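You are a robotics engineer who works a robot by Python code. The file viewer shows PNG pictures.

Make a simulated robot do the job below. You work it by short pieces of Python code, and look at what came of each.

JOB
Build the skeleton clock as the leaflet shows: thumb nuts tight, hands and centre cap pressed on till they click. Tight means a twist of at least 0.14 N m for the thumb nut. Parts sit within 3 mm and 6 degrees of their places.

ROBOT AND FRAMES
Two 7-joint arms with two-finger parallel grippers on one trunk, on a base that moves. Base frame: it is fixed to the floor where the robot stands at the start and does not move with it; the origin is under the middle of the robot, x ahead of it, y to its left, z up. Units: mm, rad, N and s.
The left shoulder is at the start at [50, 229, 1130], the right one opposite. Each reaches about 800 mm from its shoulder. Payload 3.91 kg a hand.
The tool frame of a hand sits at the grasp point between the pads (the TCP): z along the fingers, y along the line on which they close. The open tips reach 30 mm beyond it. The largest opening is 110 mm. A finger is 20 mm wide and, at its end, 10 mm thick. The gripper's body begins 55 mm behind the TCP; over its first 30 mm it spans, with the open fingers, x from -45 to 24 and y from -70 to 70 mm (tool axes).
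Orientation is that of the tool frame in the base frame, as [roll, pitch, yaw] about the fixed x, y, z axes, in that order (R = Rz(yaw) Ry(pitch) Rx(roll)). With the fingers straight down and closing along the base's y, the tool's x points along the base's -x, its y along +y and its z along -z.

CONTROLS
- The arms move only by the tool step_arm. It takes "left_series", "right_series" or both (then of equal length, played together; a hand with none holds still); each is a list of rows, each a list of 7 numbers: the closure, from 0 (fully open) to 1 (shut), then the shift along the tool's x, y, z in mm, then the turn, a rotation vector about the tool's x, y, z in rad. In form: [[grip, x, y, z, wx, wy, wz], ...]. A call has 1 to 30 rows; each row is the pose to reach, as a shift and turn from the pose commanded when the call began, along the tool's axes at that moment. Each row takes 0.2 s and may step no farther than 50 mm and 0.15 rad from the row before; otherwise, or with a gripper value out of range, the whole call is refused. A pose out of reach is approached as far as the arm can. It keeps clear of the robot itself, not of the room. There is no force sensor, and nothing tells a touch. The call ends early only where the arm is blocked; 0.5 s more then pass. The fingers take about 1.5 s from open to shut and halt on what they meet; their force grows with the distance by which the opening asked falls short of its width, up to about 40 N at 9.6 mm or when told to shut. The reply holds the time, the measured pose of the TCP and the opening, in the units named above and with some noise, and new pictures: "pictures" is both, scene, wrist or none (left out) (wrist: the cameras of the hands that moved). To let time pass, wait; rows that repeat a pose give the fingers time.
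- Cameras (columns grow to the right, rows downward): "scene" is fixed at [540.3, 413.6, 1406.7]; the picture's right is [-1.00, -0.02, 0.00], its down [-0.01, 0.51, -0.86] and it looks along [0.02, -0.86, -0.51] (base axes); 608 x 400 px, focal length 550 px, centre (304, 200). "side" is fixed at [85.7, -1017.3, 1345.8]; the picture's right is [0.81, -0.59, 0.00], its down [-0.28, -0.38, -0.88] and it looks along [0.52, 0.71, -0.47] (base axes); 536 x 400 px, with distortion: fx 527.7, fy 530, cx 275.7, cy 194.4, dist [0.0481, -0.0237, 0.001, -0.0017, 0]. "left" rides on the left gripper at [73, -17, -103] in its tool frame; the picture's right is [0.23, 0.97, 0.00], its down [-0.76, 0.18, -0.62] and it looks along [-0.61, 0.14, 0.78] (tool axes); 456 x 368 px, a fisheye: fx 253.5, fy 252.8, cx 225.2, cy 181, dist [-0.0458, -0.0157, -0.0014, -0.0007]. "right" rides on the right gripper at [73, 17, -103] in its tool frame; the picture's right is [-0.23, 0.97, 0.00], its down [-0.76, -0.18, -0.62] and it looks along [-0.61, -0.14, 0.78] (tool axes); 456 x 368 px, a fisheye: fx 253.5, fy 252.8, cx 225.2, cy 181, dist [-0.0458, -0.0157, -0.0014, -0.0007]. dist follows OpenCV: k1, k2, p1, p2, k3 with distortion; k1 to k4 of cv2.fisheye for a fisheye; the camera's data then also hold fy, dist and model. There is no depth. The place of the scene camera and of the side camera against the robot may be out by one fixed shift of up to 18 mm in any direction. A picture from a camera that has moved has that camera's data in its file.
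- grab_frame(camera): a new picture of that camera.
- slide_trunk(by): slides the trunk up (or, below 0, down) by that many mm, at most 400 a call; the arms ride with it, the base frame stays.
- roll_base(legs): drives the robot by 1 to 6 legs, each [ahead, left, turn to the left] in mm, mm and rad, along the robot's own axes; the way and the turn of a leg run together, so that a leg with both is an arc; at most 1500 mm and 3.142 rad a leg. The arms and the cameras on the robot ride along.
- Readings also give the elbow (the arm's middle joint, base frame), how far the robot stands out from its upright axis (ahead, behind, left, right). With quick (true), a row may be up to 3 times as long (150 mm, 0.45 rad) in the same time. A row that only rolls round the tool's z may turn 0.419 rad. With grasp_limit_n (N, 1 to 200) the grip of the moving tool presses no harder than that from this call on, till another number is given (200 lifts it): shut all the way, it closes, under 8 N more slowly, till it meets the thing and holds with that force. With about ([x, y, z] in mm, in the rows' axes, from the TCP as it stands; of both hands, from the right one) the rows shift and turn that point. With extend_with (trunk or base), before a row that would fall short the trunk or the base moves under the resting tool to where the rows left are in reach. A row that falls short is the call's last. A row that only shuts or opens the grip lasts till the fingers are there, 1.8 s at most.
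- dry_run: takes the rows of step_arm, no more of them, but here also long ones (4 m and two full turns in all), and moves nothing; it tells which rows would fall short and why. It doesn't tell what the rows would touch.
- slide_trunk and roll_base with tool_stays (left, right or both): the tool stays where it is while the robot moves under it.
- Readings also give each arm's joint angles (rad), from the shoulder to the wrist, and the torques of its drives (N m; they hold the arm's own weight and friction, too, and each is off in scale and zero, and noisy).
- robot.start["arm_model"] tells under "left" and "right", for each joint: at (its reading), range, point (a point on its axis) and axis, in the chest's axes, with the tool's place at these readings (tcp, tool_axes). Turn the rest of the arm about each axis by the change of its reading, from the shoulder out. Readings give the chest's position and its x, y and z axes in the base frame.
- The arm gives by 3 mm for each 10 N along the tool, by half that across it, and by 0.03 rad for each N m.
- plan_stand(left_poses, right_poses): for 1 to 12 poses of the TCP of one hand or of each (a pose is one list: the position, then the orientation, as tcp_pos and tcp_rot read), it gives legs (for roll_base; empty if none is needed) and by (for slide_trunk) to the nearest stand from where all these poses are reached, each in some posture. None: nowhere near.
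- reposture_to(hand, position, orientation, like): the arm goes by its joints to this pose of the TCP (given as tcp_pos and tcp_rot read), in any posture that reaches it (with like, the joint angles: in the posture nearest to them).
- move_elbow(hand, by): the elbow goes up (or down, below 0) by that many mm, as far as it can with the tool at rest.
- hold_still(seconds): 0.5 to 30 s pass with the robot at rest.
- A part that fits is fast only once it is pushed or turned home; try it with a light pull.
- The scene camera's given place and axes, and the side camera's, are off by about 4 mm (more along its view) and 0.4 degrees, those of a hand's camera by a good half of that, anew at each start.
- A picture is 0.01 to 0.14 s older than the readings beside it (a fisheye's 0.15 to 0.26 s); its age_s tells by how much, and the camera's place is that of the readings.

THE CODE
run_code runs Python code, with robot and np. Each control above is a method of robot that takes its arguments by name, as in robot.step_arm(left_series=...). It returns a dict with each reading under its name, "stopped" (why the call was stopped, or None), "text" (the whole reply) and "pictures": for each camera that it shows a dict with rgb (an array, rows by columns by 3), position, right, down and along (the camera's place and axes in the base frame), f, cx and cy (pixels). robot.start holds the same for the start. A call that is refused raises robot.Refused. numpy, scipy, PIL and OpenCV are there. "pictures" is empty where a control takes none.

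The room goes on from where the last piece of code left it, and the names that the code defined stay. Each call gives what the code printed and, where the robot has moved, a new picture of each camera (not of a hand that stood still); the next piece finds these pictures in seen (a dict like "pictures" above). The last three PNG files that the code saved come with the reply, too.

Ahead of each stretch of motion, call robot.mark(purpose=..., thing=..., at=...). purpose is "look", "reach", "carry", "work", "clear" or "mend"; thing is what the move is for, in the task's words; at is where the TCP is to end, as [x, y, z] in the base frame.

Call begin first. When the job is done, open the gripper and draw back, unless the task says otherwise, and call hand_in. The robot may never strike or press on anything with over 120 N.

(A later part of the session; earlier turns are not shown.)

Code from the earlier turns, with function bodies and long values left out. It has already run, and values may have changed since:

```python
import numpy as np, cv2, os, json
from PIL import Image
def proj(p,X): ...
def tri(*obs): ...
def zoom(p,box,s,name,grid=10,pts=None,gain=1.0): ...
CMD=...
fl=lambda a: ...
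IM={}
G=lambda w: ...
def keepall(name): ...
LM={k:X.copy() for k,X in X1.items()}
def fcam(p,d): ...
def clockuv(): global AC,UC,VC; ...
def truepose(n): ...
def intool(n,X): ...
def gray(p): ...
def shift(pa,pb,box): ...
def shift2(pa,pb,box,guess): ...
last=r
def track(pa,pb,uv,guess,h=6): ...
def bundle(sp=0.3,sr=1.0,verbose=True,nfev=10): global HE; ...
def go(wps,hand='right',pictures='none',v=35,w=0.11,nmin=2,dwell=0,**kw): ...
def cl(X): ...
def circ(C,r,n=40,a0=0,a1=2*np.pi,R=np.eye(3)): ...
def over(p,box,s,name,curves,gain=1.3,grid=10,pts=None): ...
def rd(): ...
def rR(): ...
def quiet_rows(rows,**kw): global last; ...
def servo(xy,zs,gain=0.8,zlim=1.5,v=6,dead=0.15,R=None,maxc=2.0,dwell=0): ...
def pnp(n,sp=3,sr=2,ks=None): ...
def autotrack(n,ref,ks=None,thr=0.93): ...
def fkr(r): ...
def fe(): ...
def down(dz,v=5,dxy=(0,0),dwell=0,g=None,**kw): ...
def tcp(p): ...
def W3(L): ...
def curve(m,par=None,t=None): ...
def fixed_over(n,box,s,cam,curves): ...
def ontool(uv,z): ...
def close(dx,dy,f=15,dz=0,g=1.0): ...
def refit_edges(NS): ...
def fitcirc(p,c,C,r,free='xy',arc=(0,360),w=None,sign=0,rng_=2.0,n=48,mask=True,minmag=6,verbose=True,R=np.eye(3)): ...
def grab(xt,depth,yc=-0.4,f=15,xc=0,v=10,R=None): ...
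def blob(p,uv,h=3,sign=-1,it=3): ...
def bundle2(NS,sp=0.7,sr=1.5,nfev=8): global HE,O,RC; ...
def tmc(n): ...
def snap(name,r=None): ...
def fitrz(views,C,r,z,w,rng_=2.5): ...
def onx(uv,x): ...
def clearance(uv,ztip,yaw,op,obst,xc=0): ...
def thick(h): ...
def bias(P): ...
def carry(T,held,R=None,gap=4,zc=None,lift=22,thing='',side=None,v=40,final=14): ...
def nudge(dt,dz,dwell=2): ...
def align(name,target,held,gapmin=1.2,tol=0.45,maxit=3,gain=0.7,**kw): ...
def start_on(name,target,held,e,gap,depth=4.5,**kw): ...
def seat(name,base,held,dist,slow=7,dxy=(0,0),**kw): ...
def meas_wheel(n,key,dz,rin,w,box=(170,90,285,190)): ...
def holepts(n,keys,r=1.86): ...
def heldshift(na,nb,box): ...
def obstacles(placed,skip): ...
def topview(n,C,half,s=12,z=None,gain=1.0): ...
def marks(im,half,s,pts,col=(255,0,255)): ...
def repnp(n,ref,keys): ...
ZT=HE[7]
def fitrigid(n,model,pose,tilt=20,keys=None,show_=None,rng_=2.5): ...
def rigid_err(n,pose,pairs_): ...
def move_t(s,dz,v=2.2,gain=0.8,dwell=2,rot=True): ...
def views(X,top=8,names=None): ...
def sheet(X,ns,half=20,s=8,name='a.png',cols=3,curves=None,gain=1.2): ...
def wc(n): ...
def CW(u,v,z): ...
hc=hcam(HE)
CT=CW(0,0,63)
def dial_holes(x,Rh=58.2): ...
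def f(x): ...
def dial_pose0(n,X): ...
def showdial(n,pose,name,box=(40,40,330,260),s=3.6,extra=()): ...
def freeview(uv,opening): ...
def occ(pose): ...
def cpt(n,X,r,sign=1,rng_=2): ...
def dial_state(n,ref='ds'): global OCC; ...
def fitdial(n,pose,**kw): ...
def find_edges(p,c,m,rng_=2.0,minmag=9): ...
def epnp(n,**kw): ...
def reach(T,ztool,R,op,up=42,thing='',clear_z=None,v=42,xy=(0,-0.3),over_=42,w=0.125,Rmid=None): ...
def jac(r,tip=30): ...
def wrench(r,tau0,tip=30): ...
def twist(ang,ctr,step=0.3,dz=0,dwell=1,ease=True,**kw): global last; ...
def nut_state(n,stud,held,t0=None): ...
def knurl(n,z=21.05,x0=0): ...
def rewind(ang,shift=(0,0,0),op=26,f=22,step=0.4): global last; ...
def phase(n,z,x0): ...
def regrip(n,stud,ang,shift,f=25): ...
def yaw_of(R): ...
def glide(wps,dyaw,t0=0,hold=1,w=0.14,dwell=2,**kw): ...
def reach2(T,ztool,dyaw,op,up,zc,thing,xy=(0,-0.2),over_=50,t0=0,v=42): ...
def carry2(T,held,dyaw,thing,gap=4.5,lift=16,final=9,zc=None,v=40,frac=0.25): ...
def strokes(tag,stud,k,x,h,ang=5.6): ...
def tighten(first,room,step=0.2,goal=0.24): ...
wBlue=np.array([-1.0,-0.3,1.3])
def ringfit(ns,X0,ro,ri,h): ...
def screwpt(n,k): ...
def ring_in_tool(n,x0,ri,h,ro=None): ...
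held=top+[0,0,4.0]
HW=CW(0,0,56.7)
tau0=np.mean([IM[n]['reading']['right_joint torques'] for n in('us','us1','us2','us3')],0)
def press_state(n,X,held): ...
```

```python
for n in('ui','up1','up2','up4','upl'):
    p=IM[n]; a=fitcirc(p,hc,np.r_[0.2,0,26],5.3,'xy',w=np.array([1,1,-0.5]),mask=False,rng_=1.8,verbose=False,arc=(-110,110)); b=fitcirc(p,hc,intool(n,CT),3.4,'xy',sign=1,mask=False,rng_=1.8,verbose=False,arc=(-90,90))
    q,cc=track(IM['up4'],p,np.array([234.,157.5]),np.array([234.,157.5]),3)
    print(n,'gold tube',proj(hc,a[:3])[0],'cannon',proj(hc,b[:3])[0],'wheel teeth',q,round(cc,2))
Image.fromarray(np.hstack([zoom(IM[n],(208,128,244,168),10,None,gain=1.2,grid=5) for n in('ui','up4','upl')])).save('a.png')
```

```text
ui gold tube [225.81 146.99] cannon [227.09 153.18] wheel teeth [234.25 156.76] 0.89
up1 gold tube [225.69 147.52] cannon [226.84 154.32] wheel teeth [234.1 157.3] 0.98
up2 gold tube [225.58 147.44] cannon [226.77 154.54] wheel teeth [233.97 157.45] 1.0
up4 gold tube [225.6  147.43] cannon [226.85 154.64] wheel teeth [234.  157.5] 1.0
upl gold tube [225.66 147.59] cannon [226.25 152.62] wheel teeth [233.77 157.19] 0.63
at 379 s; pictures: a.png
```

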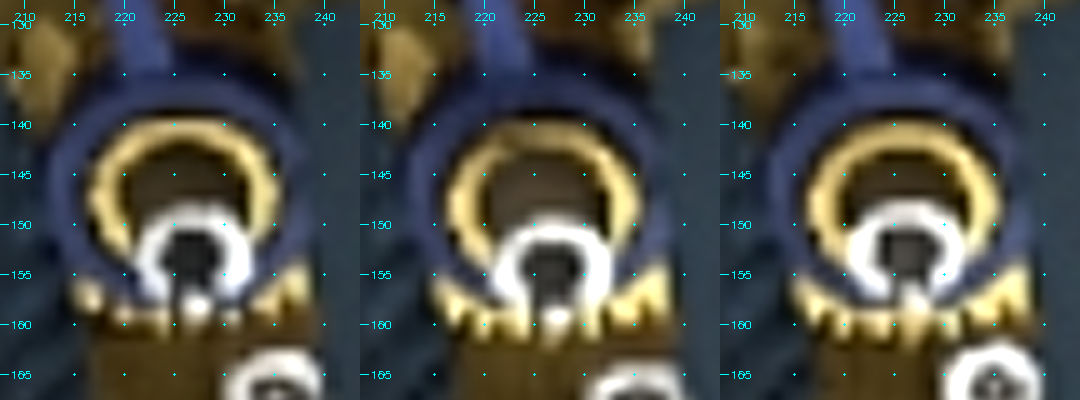

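```python
H=LM['minhand']; print(views(H,12))
sheet(H+UC*18,['hg','cg','dg','n1v1'],half=50,s=5,cols=2,name='a.png',curves=[circ(H,7),circ(H,4)],gain=1.5)
sheet(H,['hg','cg','dg','n1v1','rr','p1u'],half=22,s=8,cols=3,name='b.png',gain=1.9)
```

```text
[(133, 'hc', [199.0, 62.0], 77, 120, False), (133, 'hg', [197.0, 63.0], 77, 119, False), (156, 'cc', [301.0, 129.0], 59, 172, False), (158, 'cg', [303.0, 131.0], 58, 173, False), (179, 'dg', [401.0, 110.0], 46, 147, False), (208, 'n1t1', [86.0, 39.0], 60, -32, True), (227, 'n1u', [376.0, 100.0], 52, -103, False), (234, 'hr', [396.0, 32.0], 52, -113, False), (235, 'hd', [395.0, 31.0], 52, -113, False), (235, 'n1k', [371.0, 118.0], 51, -100, False), (236, 'n1j', [371.0, 117.0], 51, -100, False), (236, 'rd', [72.0, 173.0], 41, -63, True)]
at 379 s; pictures: a.png, b.png
```

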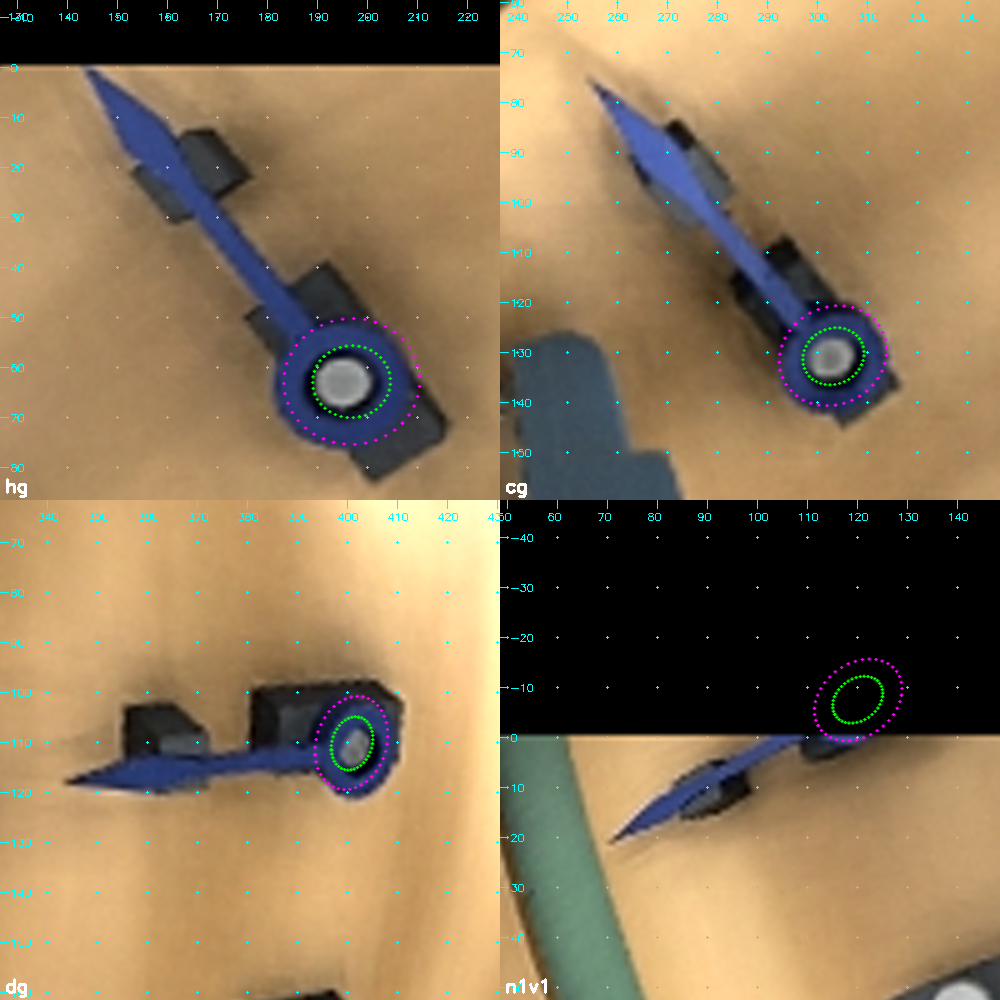

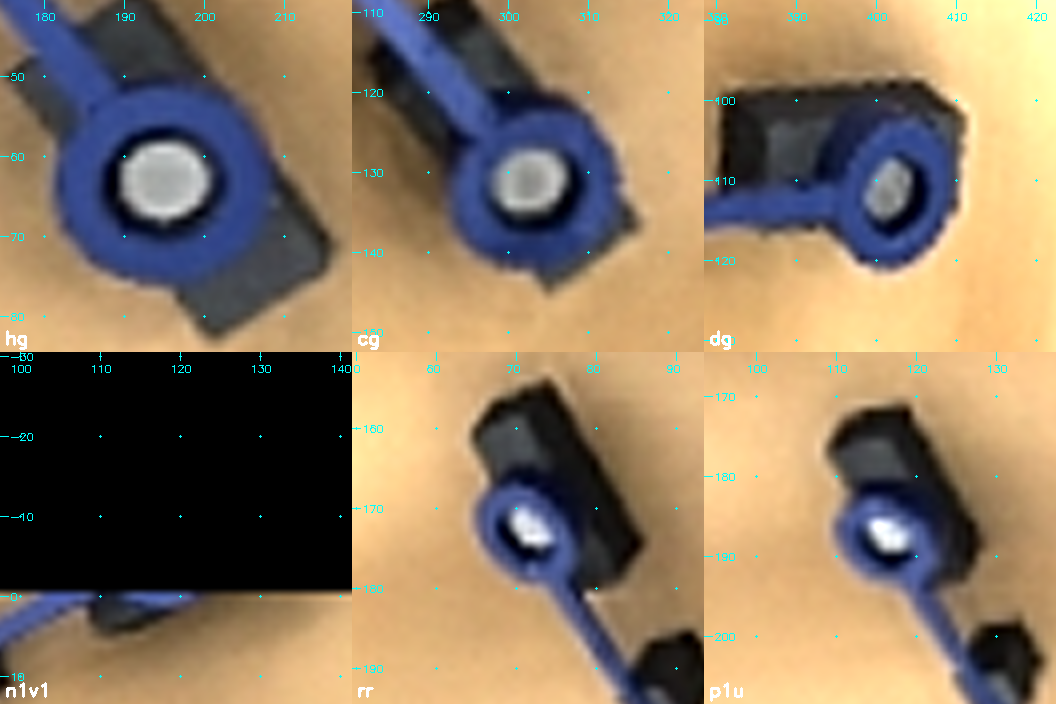

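```python
X,e=tri((wc('hg'),(194.7,63.3)),(wc('cg'),(302.6,132.0)),(wc('dg'),(401.6,111.5)),(wc('rr'),(71.3,172.8)),(wc('p1u'),(115.8,187.6))); print(X,e); LM['minhand']=X
Tp,e=tri((wc('cg'),(254.5,75.5)),(wc('dg'),(343.5,117.8)),(wc('rr'),(96,210.3)),(wc('p1u'),(136,220))); print(Tp,e); LM['mintip']=Tp; d=Tp-X; hd=np.arctan2(d[1],d[0])-AC; print('len',np.hypot(*d[:2]),'heading',np.degrees(hd))
robot.mark(purpose='work',thing='hour hand',at=fl(CMD['right']['P']-[0,0,2.8]))
down(2.8,v=1.4,dwell=1); print(wrench(last,tau0))
robot.mark(purpose='clear',thing='hour hand',at=fl(CMD['right']['P']+[0,0,22]))
r=quiet_rows([[G(23),0,0,0,0,0,0]]); snap('ur'); epnp('ur',verbose=False); c=wc('ur'); print(intool('ur',HW)-held)
over(IM['ur'],(190,88,265,170),12,'b.png',[proj(c,circ(CW(0,0,54.7),5.85)),proj(c,circ(HW,5.3)),proj(c,circ(CT,3.4)),proj(c,CW(33.2,0,53.8))],gain=1.4);
r=reach2(LM['minhand'],ZT-2.5,0.0,23,22,CMD['right']['P'][2]+30,'minute hand',over_=50,xy=(0.3,0))
```

```text
[ 544.25 -571.17  816.5 ] [array([1.15, 0.44]), array([ 0.43, -0.02]), array([ 0.05, -0.06]), array([0.19, 0.29]), array([0.65, 0.14])]
[ 590.36 -579.16  816.67] [array([-0.05, -0.29]), array([ 0.29, -0.04]), array([-0.15,  0.08]), array([ 0.25, -0.07])]
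len 46.7949636741866 heading -0.18114123522620346
down 2.8 fk [ 558.66 -402.26  897.8 ] lag [-0.64  0.61  0.2 ] fk-cmd [0.41 0.7  0.69] op 14.9 tau [8.83, -0.03, 5.99, 0.92, -0.09, 0.04, 0.01] 
[ 0.2  -0.01 -0.53  0.02]
[ 0.64  0.09 -6.22]
rows 12
t 382.4 stopped None tcp [ 545.  -571.   842.3] err [1.53 0.18 0.26] rot err mrad [-0.58  0.1   3.46] open 23.2
   q [1.337, 1.518, -1.637, 1.908, 1.457, -1.293, -2.569] tau [7.36, 2.92, 6.27, 1.04, -0.08, 0.07, 0.05] chest [187.1, -128.3, 1126.4]
at 382 s; pictures: scene, right, side, b.png
```

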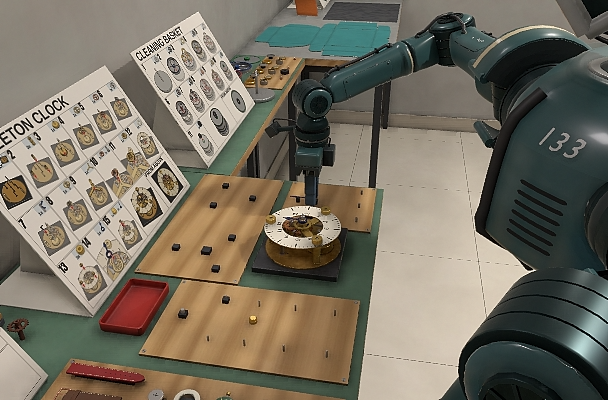

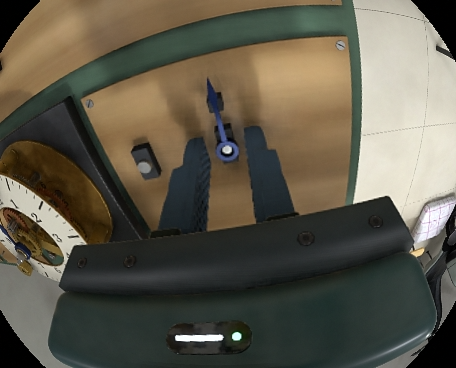

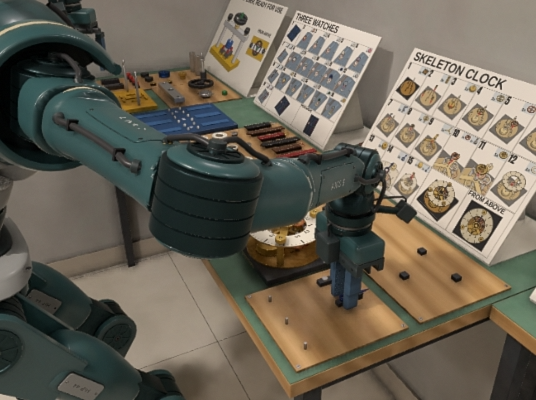

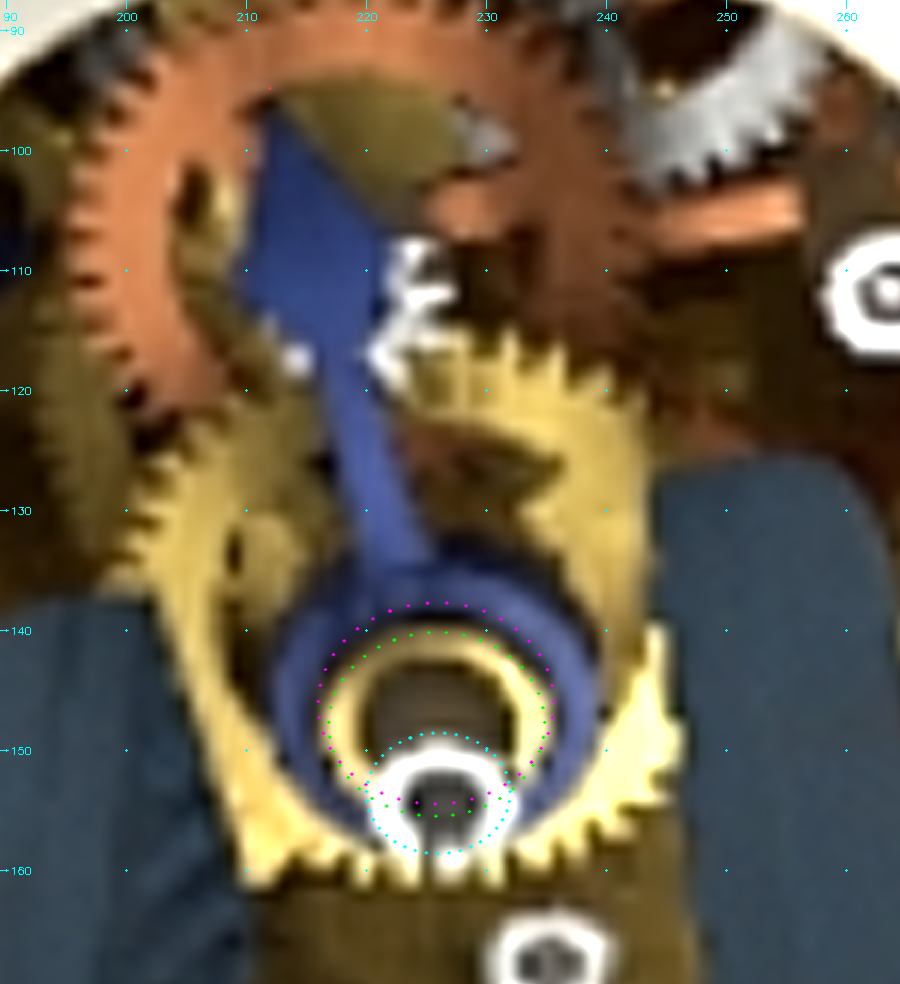

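```python
keepall('vg'); epnp('vg',sp=2); o={'screwC3':screwpt('vg','screwC3')}; epnp('vg',sp=2,pts=o); print('tmc',tmc('vg'),fe()); c=wc('vg')
xt=intool('vg',LM['minhand']); print('ring',xt,'tip',intool('vg',LM['mintip']))
t1=fitcirc(IM['vg'],hc,xt,7.1,'xyr',w=wBlue,mask=False,arc=(60,300),minmag=3); t2=fitcirc(IM['vg'],hc,t1[:3],3.95,'xyr',w=np.array([0,0,-1.]),mask=False,minmag=3,arc=(90,270))
over(IM['vg'],(185,70,270,170),10,'b.png',[proj(hc,circ(t1[:3],t1[3])),proj(hc,circ(t1[:3],3.95)),proj(hc,circ(t1[:3]+[0,0,4],t1[3])),proj(c,LM['mintip'])],gain=1.5);
```

```text
vg d [ 0.1   0.35 -1.23 -0.38  0.5  -0.07] sd [0.11 0.13 0.17] rim:46/0.1/0.3 Cfar:32/0.1/0.2 Cleft:25/0.4/0.4 Cright:26/-0.5/0.5 Anear:8/-0.0/0.1 Bnear:52/0.2/0.2 dialO:37/-0.2/0.3 dialI:95/-0.4/0.5
vg d [ 0.04  0.19 -1.16 -0.31  0.64 -0.45] sd [0.11 0.12 0.16] rim:46/0.2/0.3 Cfar:32/0.1/0.1 Cleft:25/0.3/0.3 Cright:26/-0.4/0.4 Anear:8/-0.0/0.0 Bnear:52/0.3/0.3 dialO:37/-0.1/0.3 dialI:95/-0.4/0.5
tmc [ 1.57  0.37 -0.9 ] [1.46 1.38 0.17]
ring [-0.7   0.46 24.64] tip [46.09  0.75 24.45]
circle [-1.42  0.15 24.64  6.86] n 48 mad 0.1
circle [-1.14  0.17 24.64  4.03] n 48 mad 0.19
at 382 s; pictures: b.png
```

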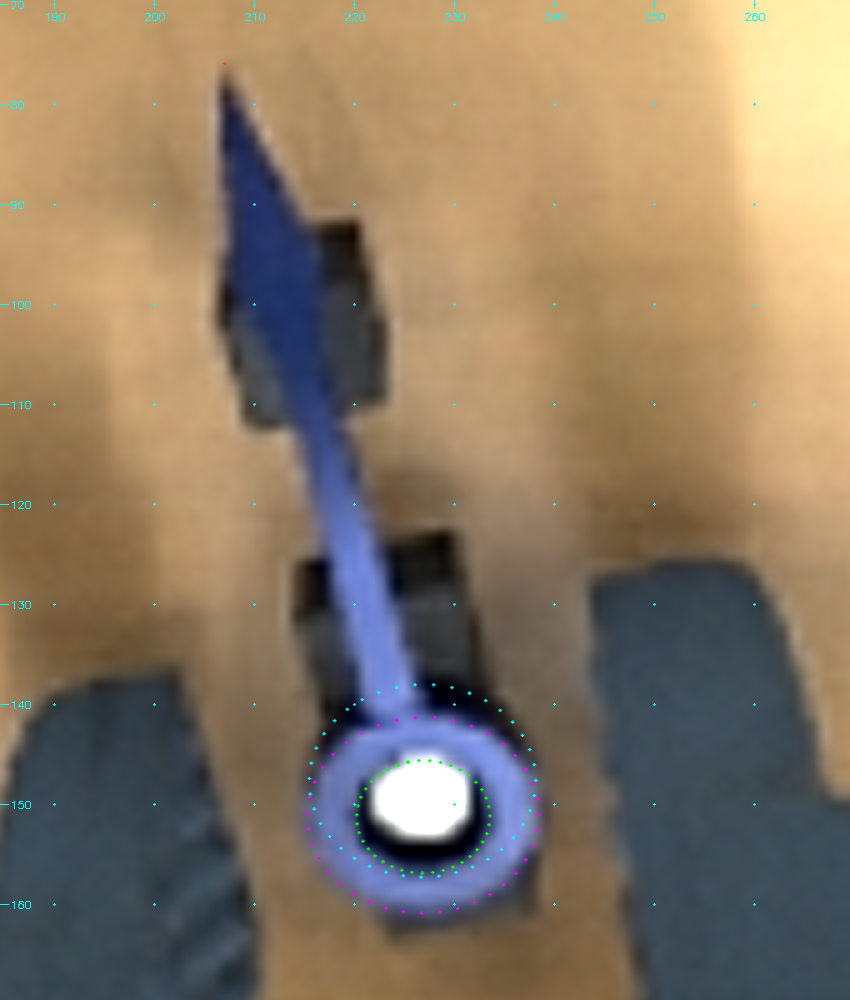

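```python
c=CMD['right']; robot.mark(purpose='reach',thing='minute hand',at=fl(c['P']+c['R']@np.r_[-1.0,0,-1.3]))
r=close(-1.0,0,f=28,dz=-1.3)
snap('vc'); epnp('vc',sp=2,verbose=False); epnp('vc',sp=2,pts={'screwC3':screwpt('vc','screwC3')}); c=wc('vc')
xt=intool('vc',LM['minhand']); print('ring',xt,'tip',intool('vc',LM['mintip']))
t2=fitcirc(IM['vc'],hc,xt+[-0.4,-0.3,0],4.0,'xy',w=np.array([0,0,-1.]),mask=False,minmag=3,arc=(70,290))
over(IM['vc'],(185,70,270,170),10,'b.png',[proj(hc,circ(t2[:3],7)),proj(hc,circ(t2[:3],4)),proj(hc,circ(t2[:3]+[0,0,4],7)),proj(c,LM['mintip'])],gain=1.5);
```

```text
t 383.5 stopped None tcp [ 543.5 -571.   843. ] err [ 1.01  0.01 -0.34] rot err mrad [-0.58  0.1   3.46] open 12.3
   q [1.339, 1.524, -1.637, 1.911, 1.457, -1.295, -2.569] tau [6.97, 2.44, 6.38, 0.9, -0.02, 0.08, 0.02] chest [187.2, -128.3, 1126.4]
vc d [ 0.63  0.25 -0.42 -0.73  0.01 -0.58] sd [0.11 0.12 0.16] rim:49/0.2/0.2 Cfar:32/-0.0/0.1 Cleft:26/0.4/0.4 Cright:26/-0.3/0.3 Anear:8/0.0/0.1 Bnear:51/0.2/0.2 dialO:36/-0.1/0.3 dialI:93/-0.4/0.4
ring [ 0.19  0.36 26.08] tip [46.99  0.64 25.92]
circle [-0.54 -0.08 26.08  4.  ] n 48 mad 0.1
at 384 s; pictures: scene, right, side, b.png
```

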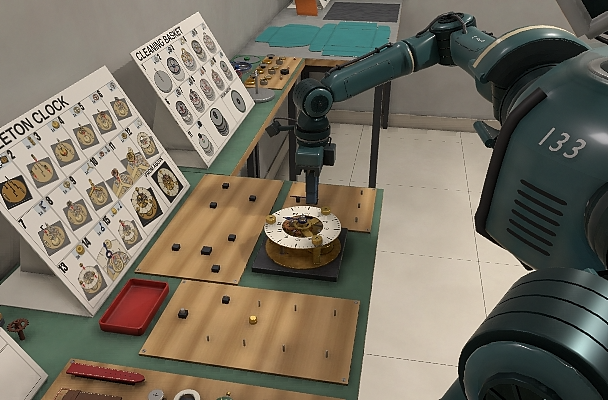

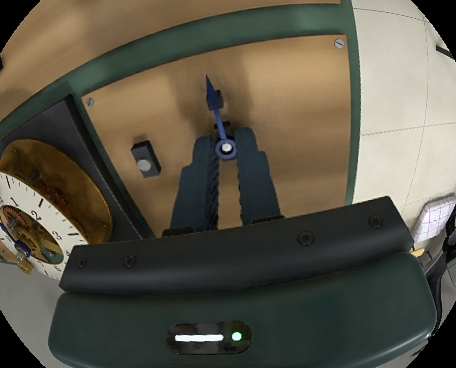

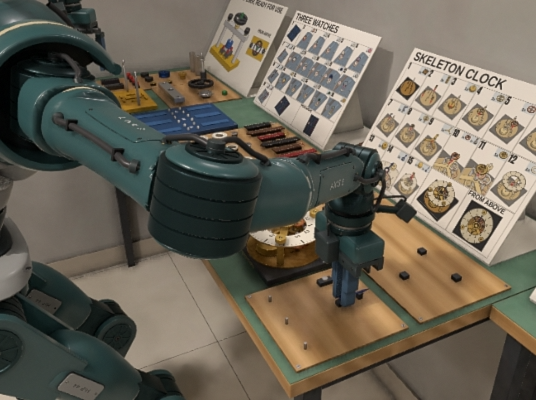

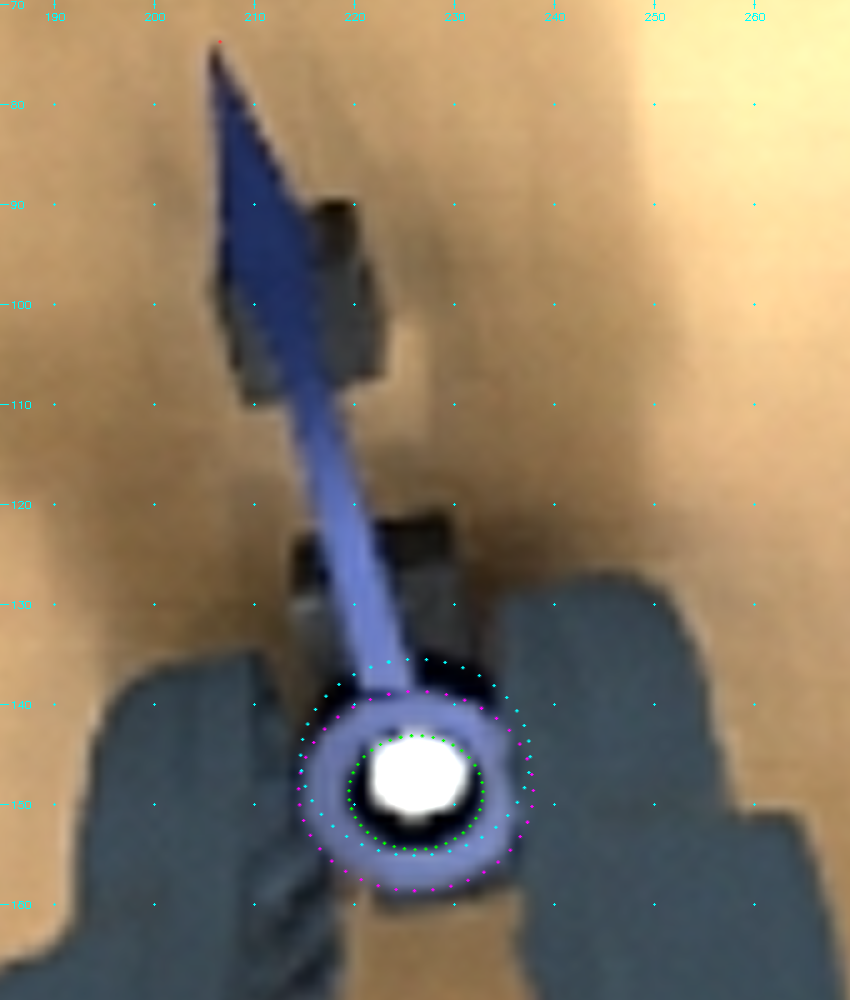

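```python
top=np.array([-0.4,-0.05,25.9]); held=top+[0,0,4.0]; tip=ontool((206.0,74.2),25.9); print(tip)
r=carry2(LM['ctop'],held,0.0,'minute hand',gap=4,lift=14,final=6,frac=0.3)
```

```text
[46.78  0.31 25.9 ]
rows 12
t 386.0 stopped None tcp [ 562.4 -402.6  917.2] err [2.52 0.7  0.83] rot err mrad [-0.58  0.1   3.46] open 12.3
   q [1.529, 1.183, -1.599, 2.14, 1.522, -1.524, -2.016] tau [10.01, 0.95, 5.95, 0.7, -0.02, 0.02, 0.02] chest [187.9, -127.9, 1128.3]
at 386 s; pictures: scene, right, side
```

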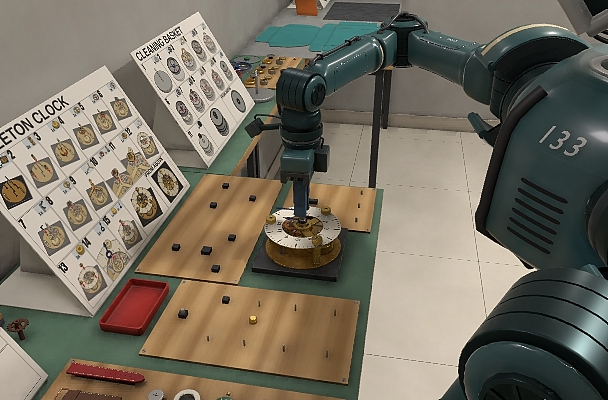

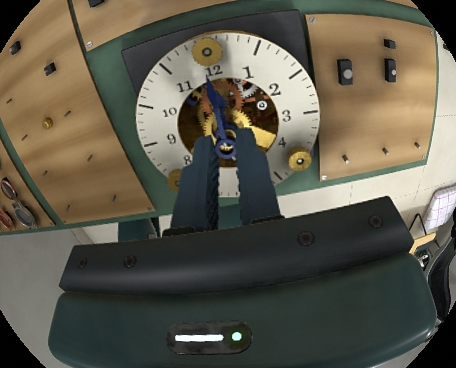

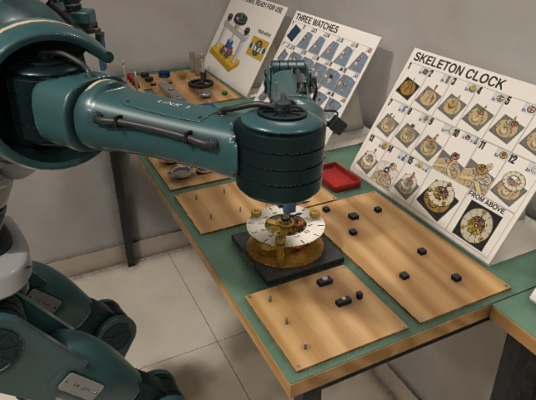

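```python
keepall('vs'); epnp('vs'); c=wc('vs'); print('tmc',tmc('vs'),'fe',fe())
u,b=cpt('ur',CT,3.4); CTe=b[:3].copy(); print('cannon as seen',cl(CTe),b[3],[cl(cpt(n,CT,3.4)[1][:3])[:2] for n in('us3','ui','up4')])
x=intool('vs',CTe); print('tube-held',x-held)
over(IM['vs'],(185,70,270,170),10,'b.png',[proj(hc,circ(top,4)),proj(c,circ(CTe,3.4)),proj(hc,tip),proj(c,CW(33.2,0,53.8))],gain=1.4);
```

```text
vs d [-0.96 -0.05 -0.31 -0.67 -0.63  0.09] sd [0.09 0.08 0.11] Cnear:32/0.4/0.4 Cfar:26/-0.3/0.3 Cleft:22/-0.2/0.2 Cright:31/-0.0/0.1 Aright:53/0.2/0.2 Aleft:36/-0.0/0.0 Anear:33/0.4/0.4 Bnear:24/0.7/0.7 Bleft:11/0.2/0.2 dialO:87/0.0/0.1 dialI:80/0.0/0.1
tmc [1.56 0.64 0.52] fe [2.37 1.1  0.41]
cannon as seen [-0.84 -0.03 63.  ] 3.453025126756873 [array([-0.61, -0.27]), array([-0.47, -0.39]), array([-0.64, -0.25])]
tube-held [-2.17  0.83  7.94]
at 386 s; pictures: b.png
```

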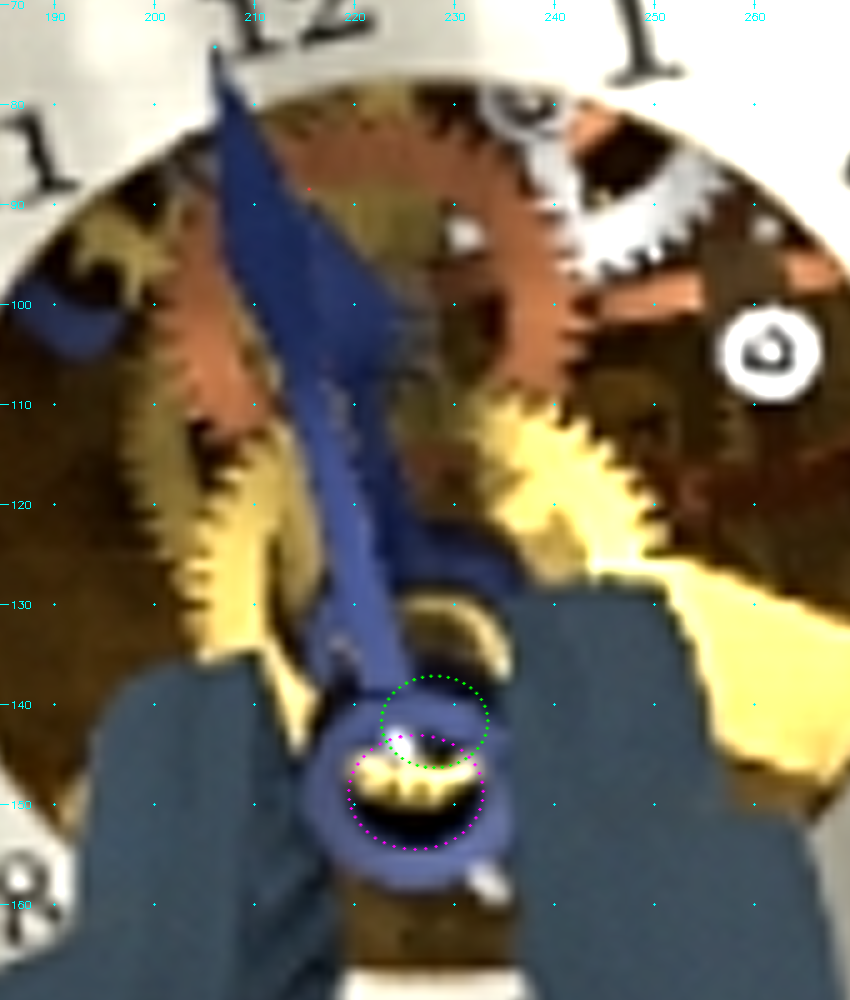

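```python
CTe=CW(-0.65,-0.15,63); x=intool('vs',CTe); e=(x-held)[:2]; move_t(np.r_[e,0],5.6,v=1.9,gain=0.8); snap('vs1'); epnp('vs1',verbose=False); c=wc('vs1'); x=intool('vs1',CTe); print('tube-held',x-held)
over(IM['vs1'],(200,120,255,170),16,'b.png',[proj(hc,circ(top,4)),proj(c,circ(CTe,3.4)),proj(c,circ(CTe+[0,0,3.6],1.5))],gain=1.4);
```

```text
lag [-1.09  0.23 -0.73] tau [9.42, 0.03, 6.31, 0.73, -0.01, 0.0, 0.04] op 12.3
tube-held [0.28 0.05 1.44]
at 387 s; pictures: scene, right, side, b.png
```

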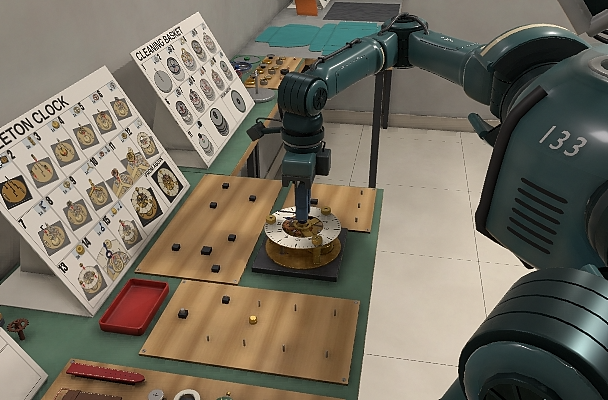

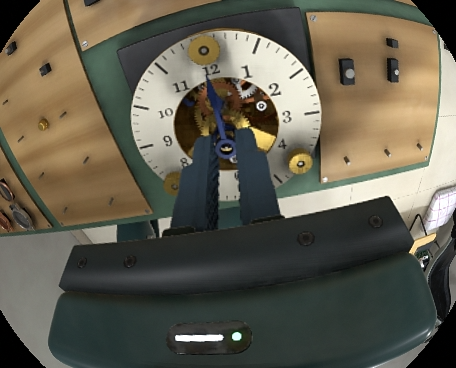

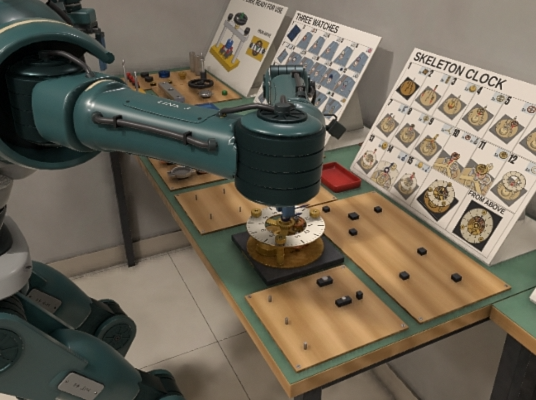

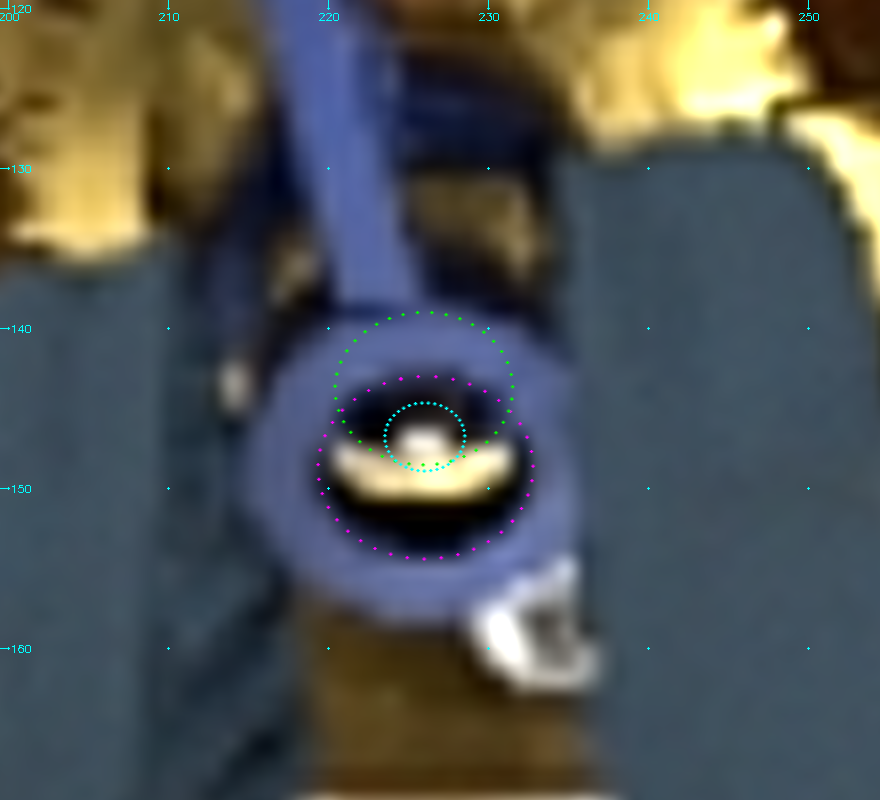

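```python
P_,R_=truepose('vs1'); v=R_@(tip-top); print('heading',np.degrees(np.arctan2(v[1],v[0])-AC))
robot.mark(purpose='work',thing='minute hand',at=fl(CMD['right']['P']-[0,0,6]))
move_t(np.array([0.1,0,0]),5.2,v=1.75,gain=1); d,F=press_state('vi',CTe,held); c=wc('vi')
over(IM['vi'],(200,120,255,170),16,'b.png',[proj(hc,circ(top,4)),proj(c,circ(CTe,3.4)),proj(c,circ(CTe+[0,0,3.6],1.5))],gain=1.4);
```

```text
heading -0.2324491294154057
lag [ 0.35 -0.9   0.82] tau [9.42, 0.45, 5.87, 0.9, -0.08, -0.01, 0.02] op 12.3
vi target-held [ 0.3  -0.63 -3.15] F tool [0.07 0.22 0.12] tmc [ 0.64 -0.06  0.23] op 12.3
at 388 s; pictures: scene, right, side, b.png
```

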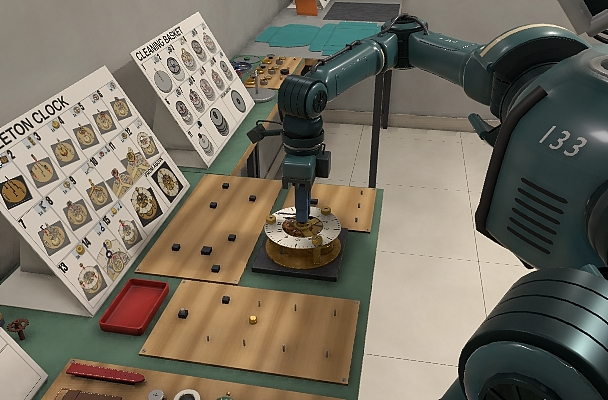

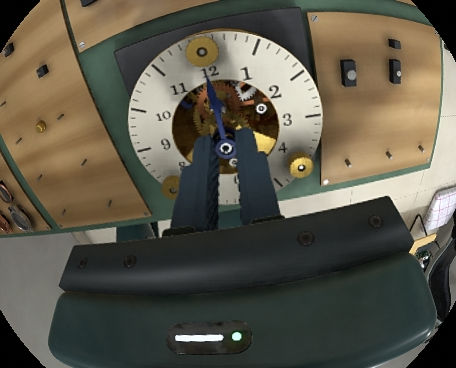

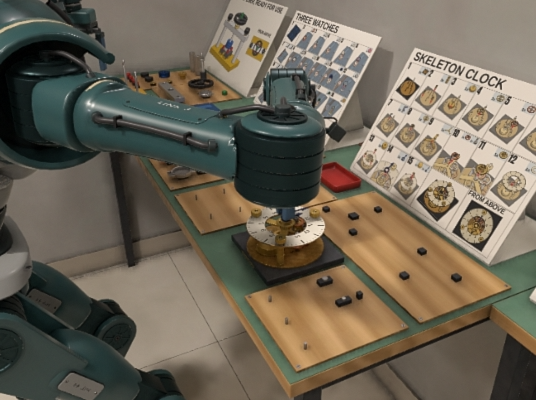

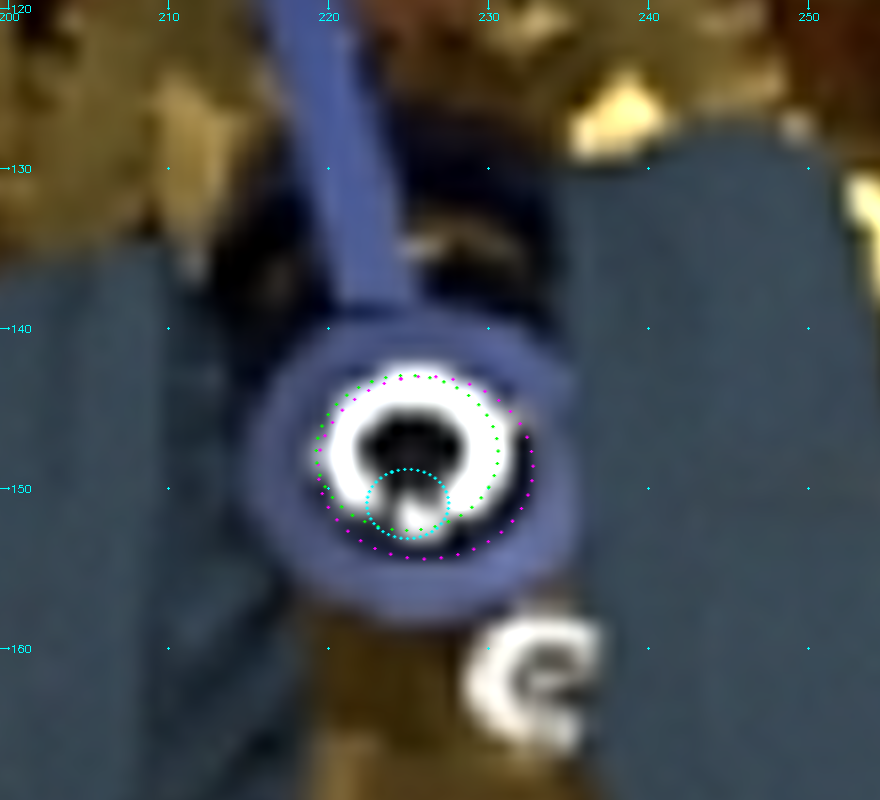

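```python
down(2.2,v=1.1,dwell=1,grasp_limit_n=38,dxy=(CMD['right']['R']@np.r_[0,-0.25,0])[:2]); d,F=press_state('vp1',CTe,held)
down(2.0,v=1.0,dwell=1); d,F=press_state('vp2',CTe,held)
if F[2]>-11: down(2.0,v=1.0,dwell=1); d,F=press_state('vp3',CTe,held)
Image.fromarray(np.hstack([zoom(IM[n],(205,125,247,168),8,None,gain=1.3) for n in('vp1','vp2','vp3') if n in IM])).save('a.png')
```

```text
down 2.2 fk [ 559.4  -403.22  904.06] lag [-0.56 -0.1   0.19] fk-cmd [1.07 0.33 0.69] op 12.3 tau [9.05, 0.64, 5.72, 0.78, -0.04, 0.02, 0.03] 
vp1 target-held [ 0.38 -0.53 -4.66] F tool [0.   0.06 0.85] tmc [ 0.54 -0.19  0.92] op 12.3
down 2.0 fk [ 559.48 -403.04  903.56] lag [0.08 0.18 1.5 ] fk-cmd [1.15 0.51 2.19] op 12.3 tau [7.37, 0.42, 4.76, 0.74, -0.11, 0.06, 0.02] 
vp2 target-held [ 0.4  -0.29 -5.65] F tool [ 0.34 -0.02  5.06] tmc [0.52 0.05 1.93] op 12.3
down 2.0 fk [ 558.2  -402.83  904.18] lag [-1.28  0.21  2.62] fk-cmd [-0.13  0.72  4.81] op 12.3 tau [6.3, 0.04, 3.66, 0.49, -0.12, 0.26, 0.01] 
vp3 target-held [ 0.37 -0.21 -5.67] F tool [ 0.81 -0.79  9.47] tmc [0.56 0.16 3.91] op 12.3
at 390 s; pictures: scene, side, a.png
```

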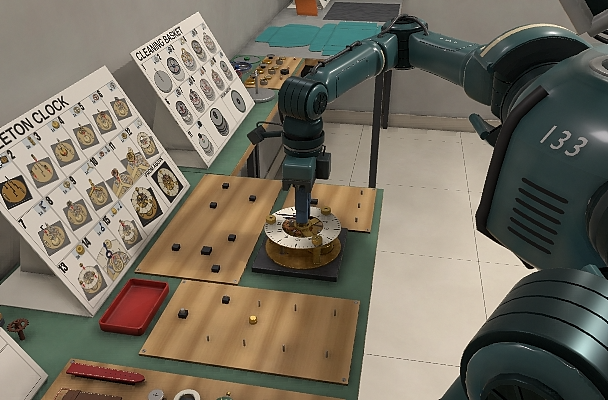

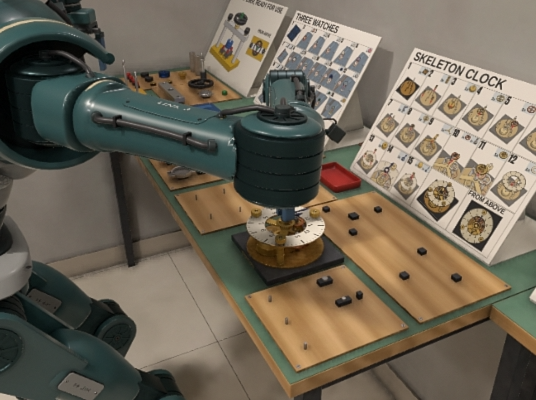

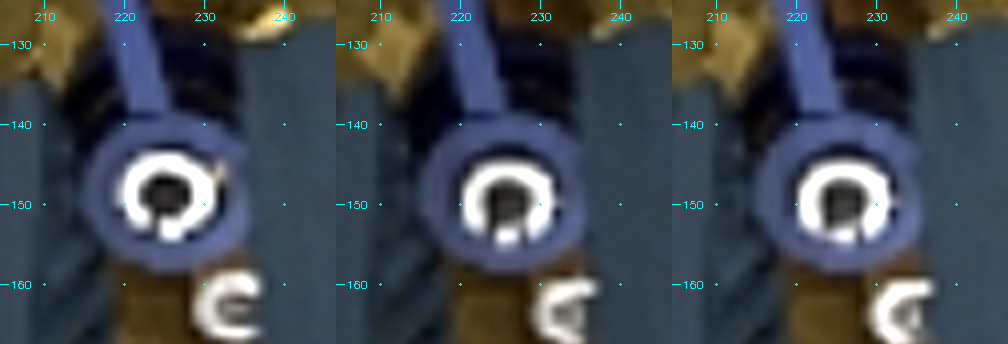

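```python
down(3.0,v=1.5,dwell=1); d,F=press_state('vp4',CTe,held)
down(-8.9,v=3.0,dwell=2); d,F=press_state('vpl',CTe,held)
for n in('vi','vp1','vp2','vp3','vp4','vpl'):
    b=fitcirc(IM[n],hc,np.r_[0,0,25],3.4,'xy',sign=1,mask=False,rng_=2,verbose=False); print(n,'cannon top in picture',proj(hc,b[:3])[0])
Image.fromarray(np.hstack([zoom(IM[n],(200,115,255,168),9,None,gain=1.3) for n in('vp4','vpl')])).save('a.png')
```

```text
down 3.0 fk [ 558.37 -402.68  904.2 ] lag [0.17 0.14 3.02] fk-cmd [0.04 0.87 7.83] op 12.4 tau [4.57, 0.09, 2.41, 0.3, -0.17, 0.48, 0.03] 
vp4 target-held [ 0.3  -0.13 -5.78] F tool [ 1.49 -1.57 14.97] tmc [0.56 0.25 6.8 ] op 12.4
down -8.9 fk [ 558.43 -403.56  903.98] lag [ 0.06 -0.88 -9.12] fk-cmd [ 0.11 -0.01 -1.29] op 12.3 tau [9.0, 1.11, 5.79, 1.31, 0.23, -0.25, 0.01] 
vpl target-held [ 0.94 -0.17 -4.42] F tool [-1.67  0.66 -0.8 ] tmc [ 0.02  0.24 -0.74] op 12.3
vi cannon top in picture [225.64 147.71]
vp1 cannon top in picture [225.5  148.81]
vp2 cannon top in picture [226.01 149.8 ]
vp3 cannon top in picture [226.  149.8]
vp4 cannon top in picture [226.   149.96]
vpl cannon top in picture [226.06 150.06]
at 392 s; pictures: scene, side, a.png
```

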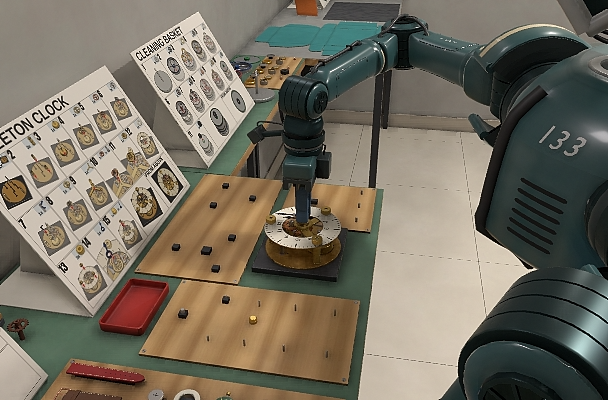

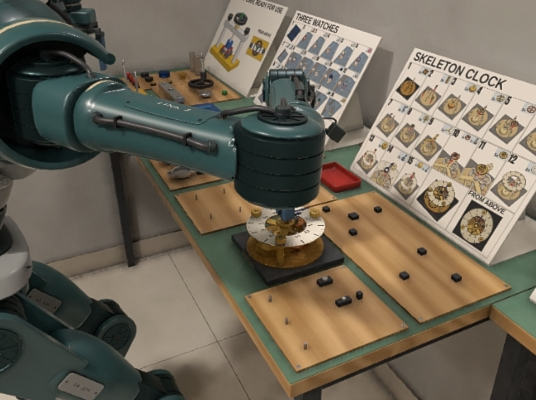

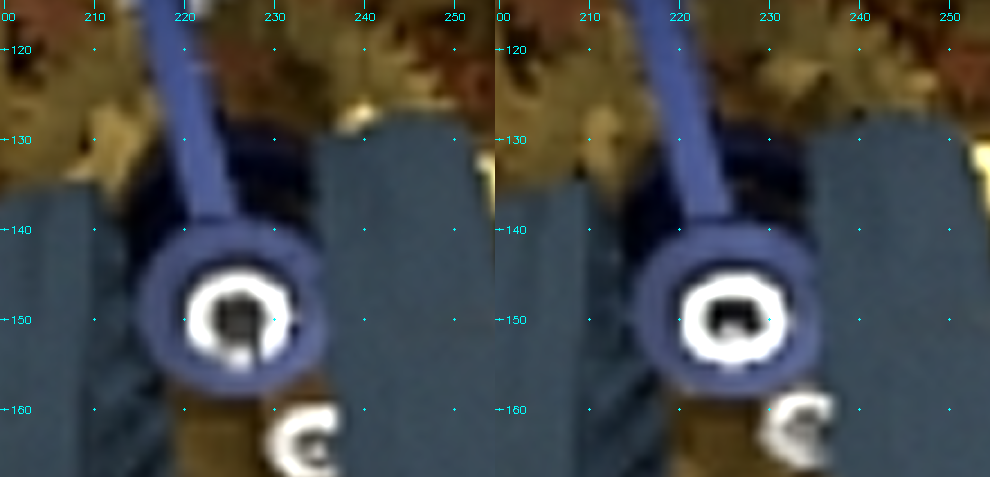

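```python
H=LM['cap']; print(cl(H),views(H,12))
sheet(H-[0,0,4],['bc','eg','n3g','rg','gc','mg'],half=18,s=10,cols=3,name='a.png',curves=[circ(H,6),circ(H-[0,0,8.4],6)],gain=1.3)
zoom(IM['leaf1'],(235,15,320,120),9,'b.png',gain=1.3);
```

```text
[ 40.48 195.88  -3.5 ] [(149, 'bc', [169.0, 38.0], 77, -81, False), (150, 'n3c', [364.0, 6.0], 59, 152, False), (151, 'n3g', [363.0, 7.0], 59, 152, False), (158, 'ec', [161.0, 37.0], 76, 36, False), (161, 'eg', [161.0, 37.0], 76, 37, False), (178, 'rc', [157.0, 151.0], 55, -40, False), (180, 'rg', [158.0, 151.0], 56, -40, False), (184, 'bh', [178.0, 38.0], 79, -76, False), (199, 'mg', [218.0, 216.0], 43, 151, False), (200, 'gc', [288.0, 192.0], 47, 9, False), (262, 'n2v2', [25.0, 77.0], 44, 118, False), (263, 'n2u', [25.0, 78.0], 44, 118, False)]
at 392 s; pictures: a.png, b.png
```

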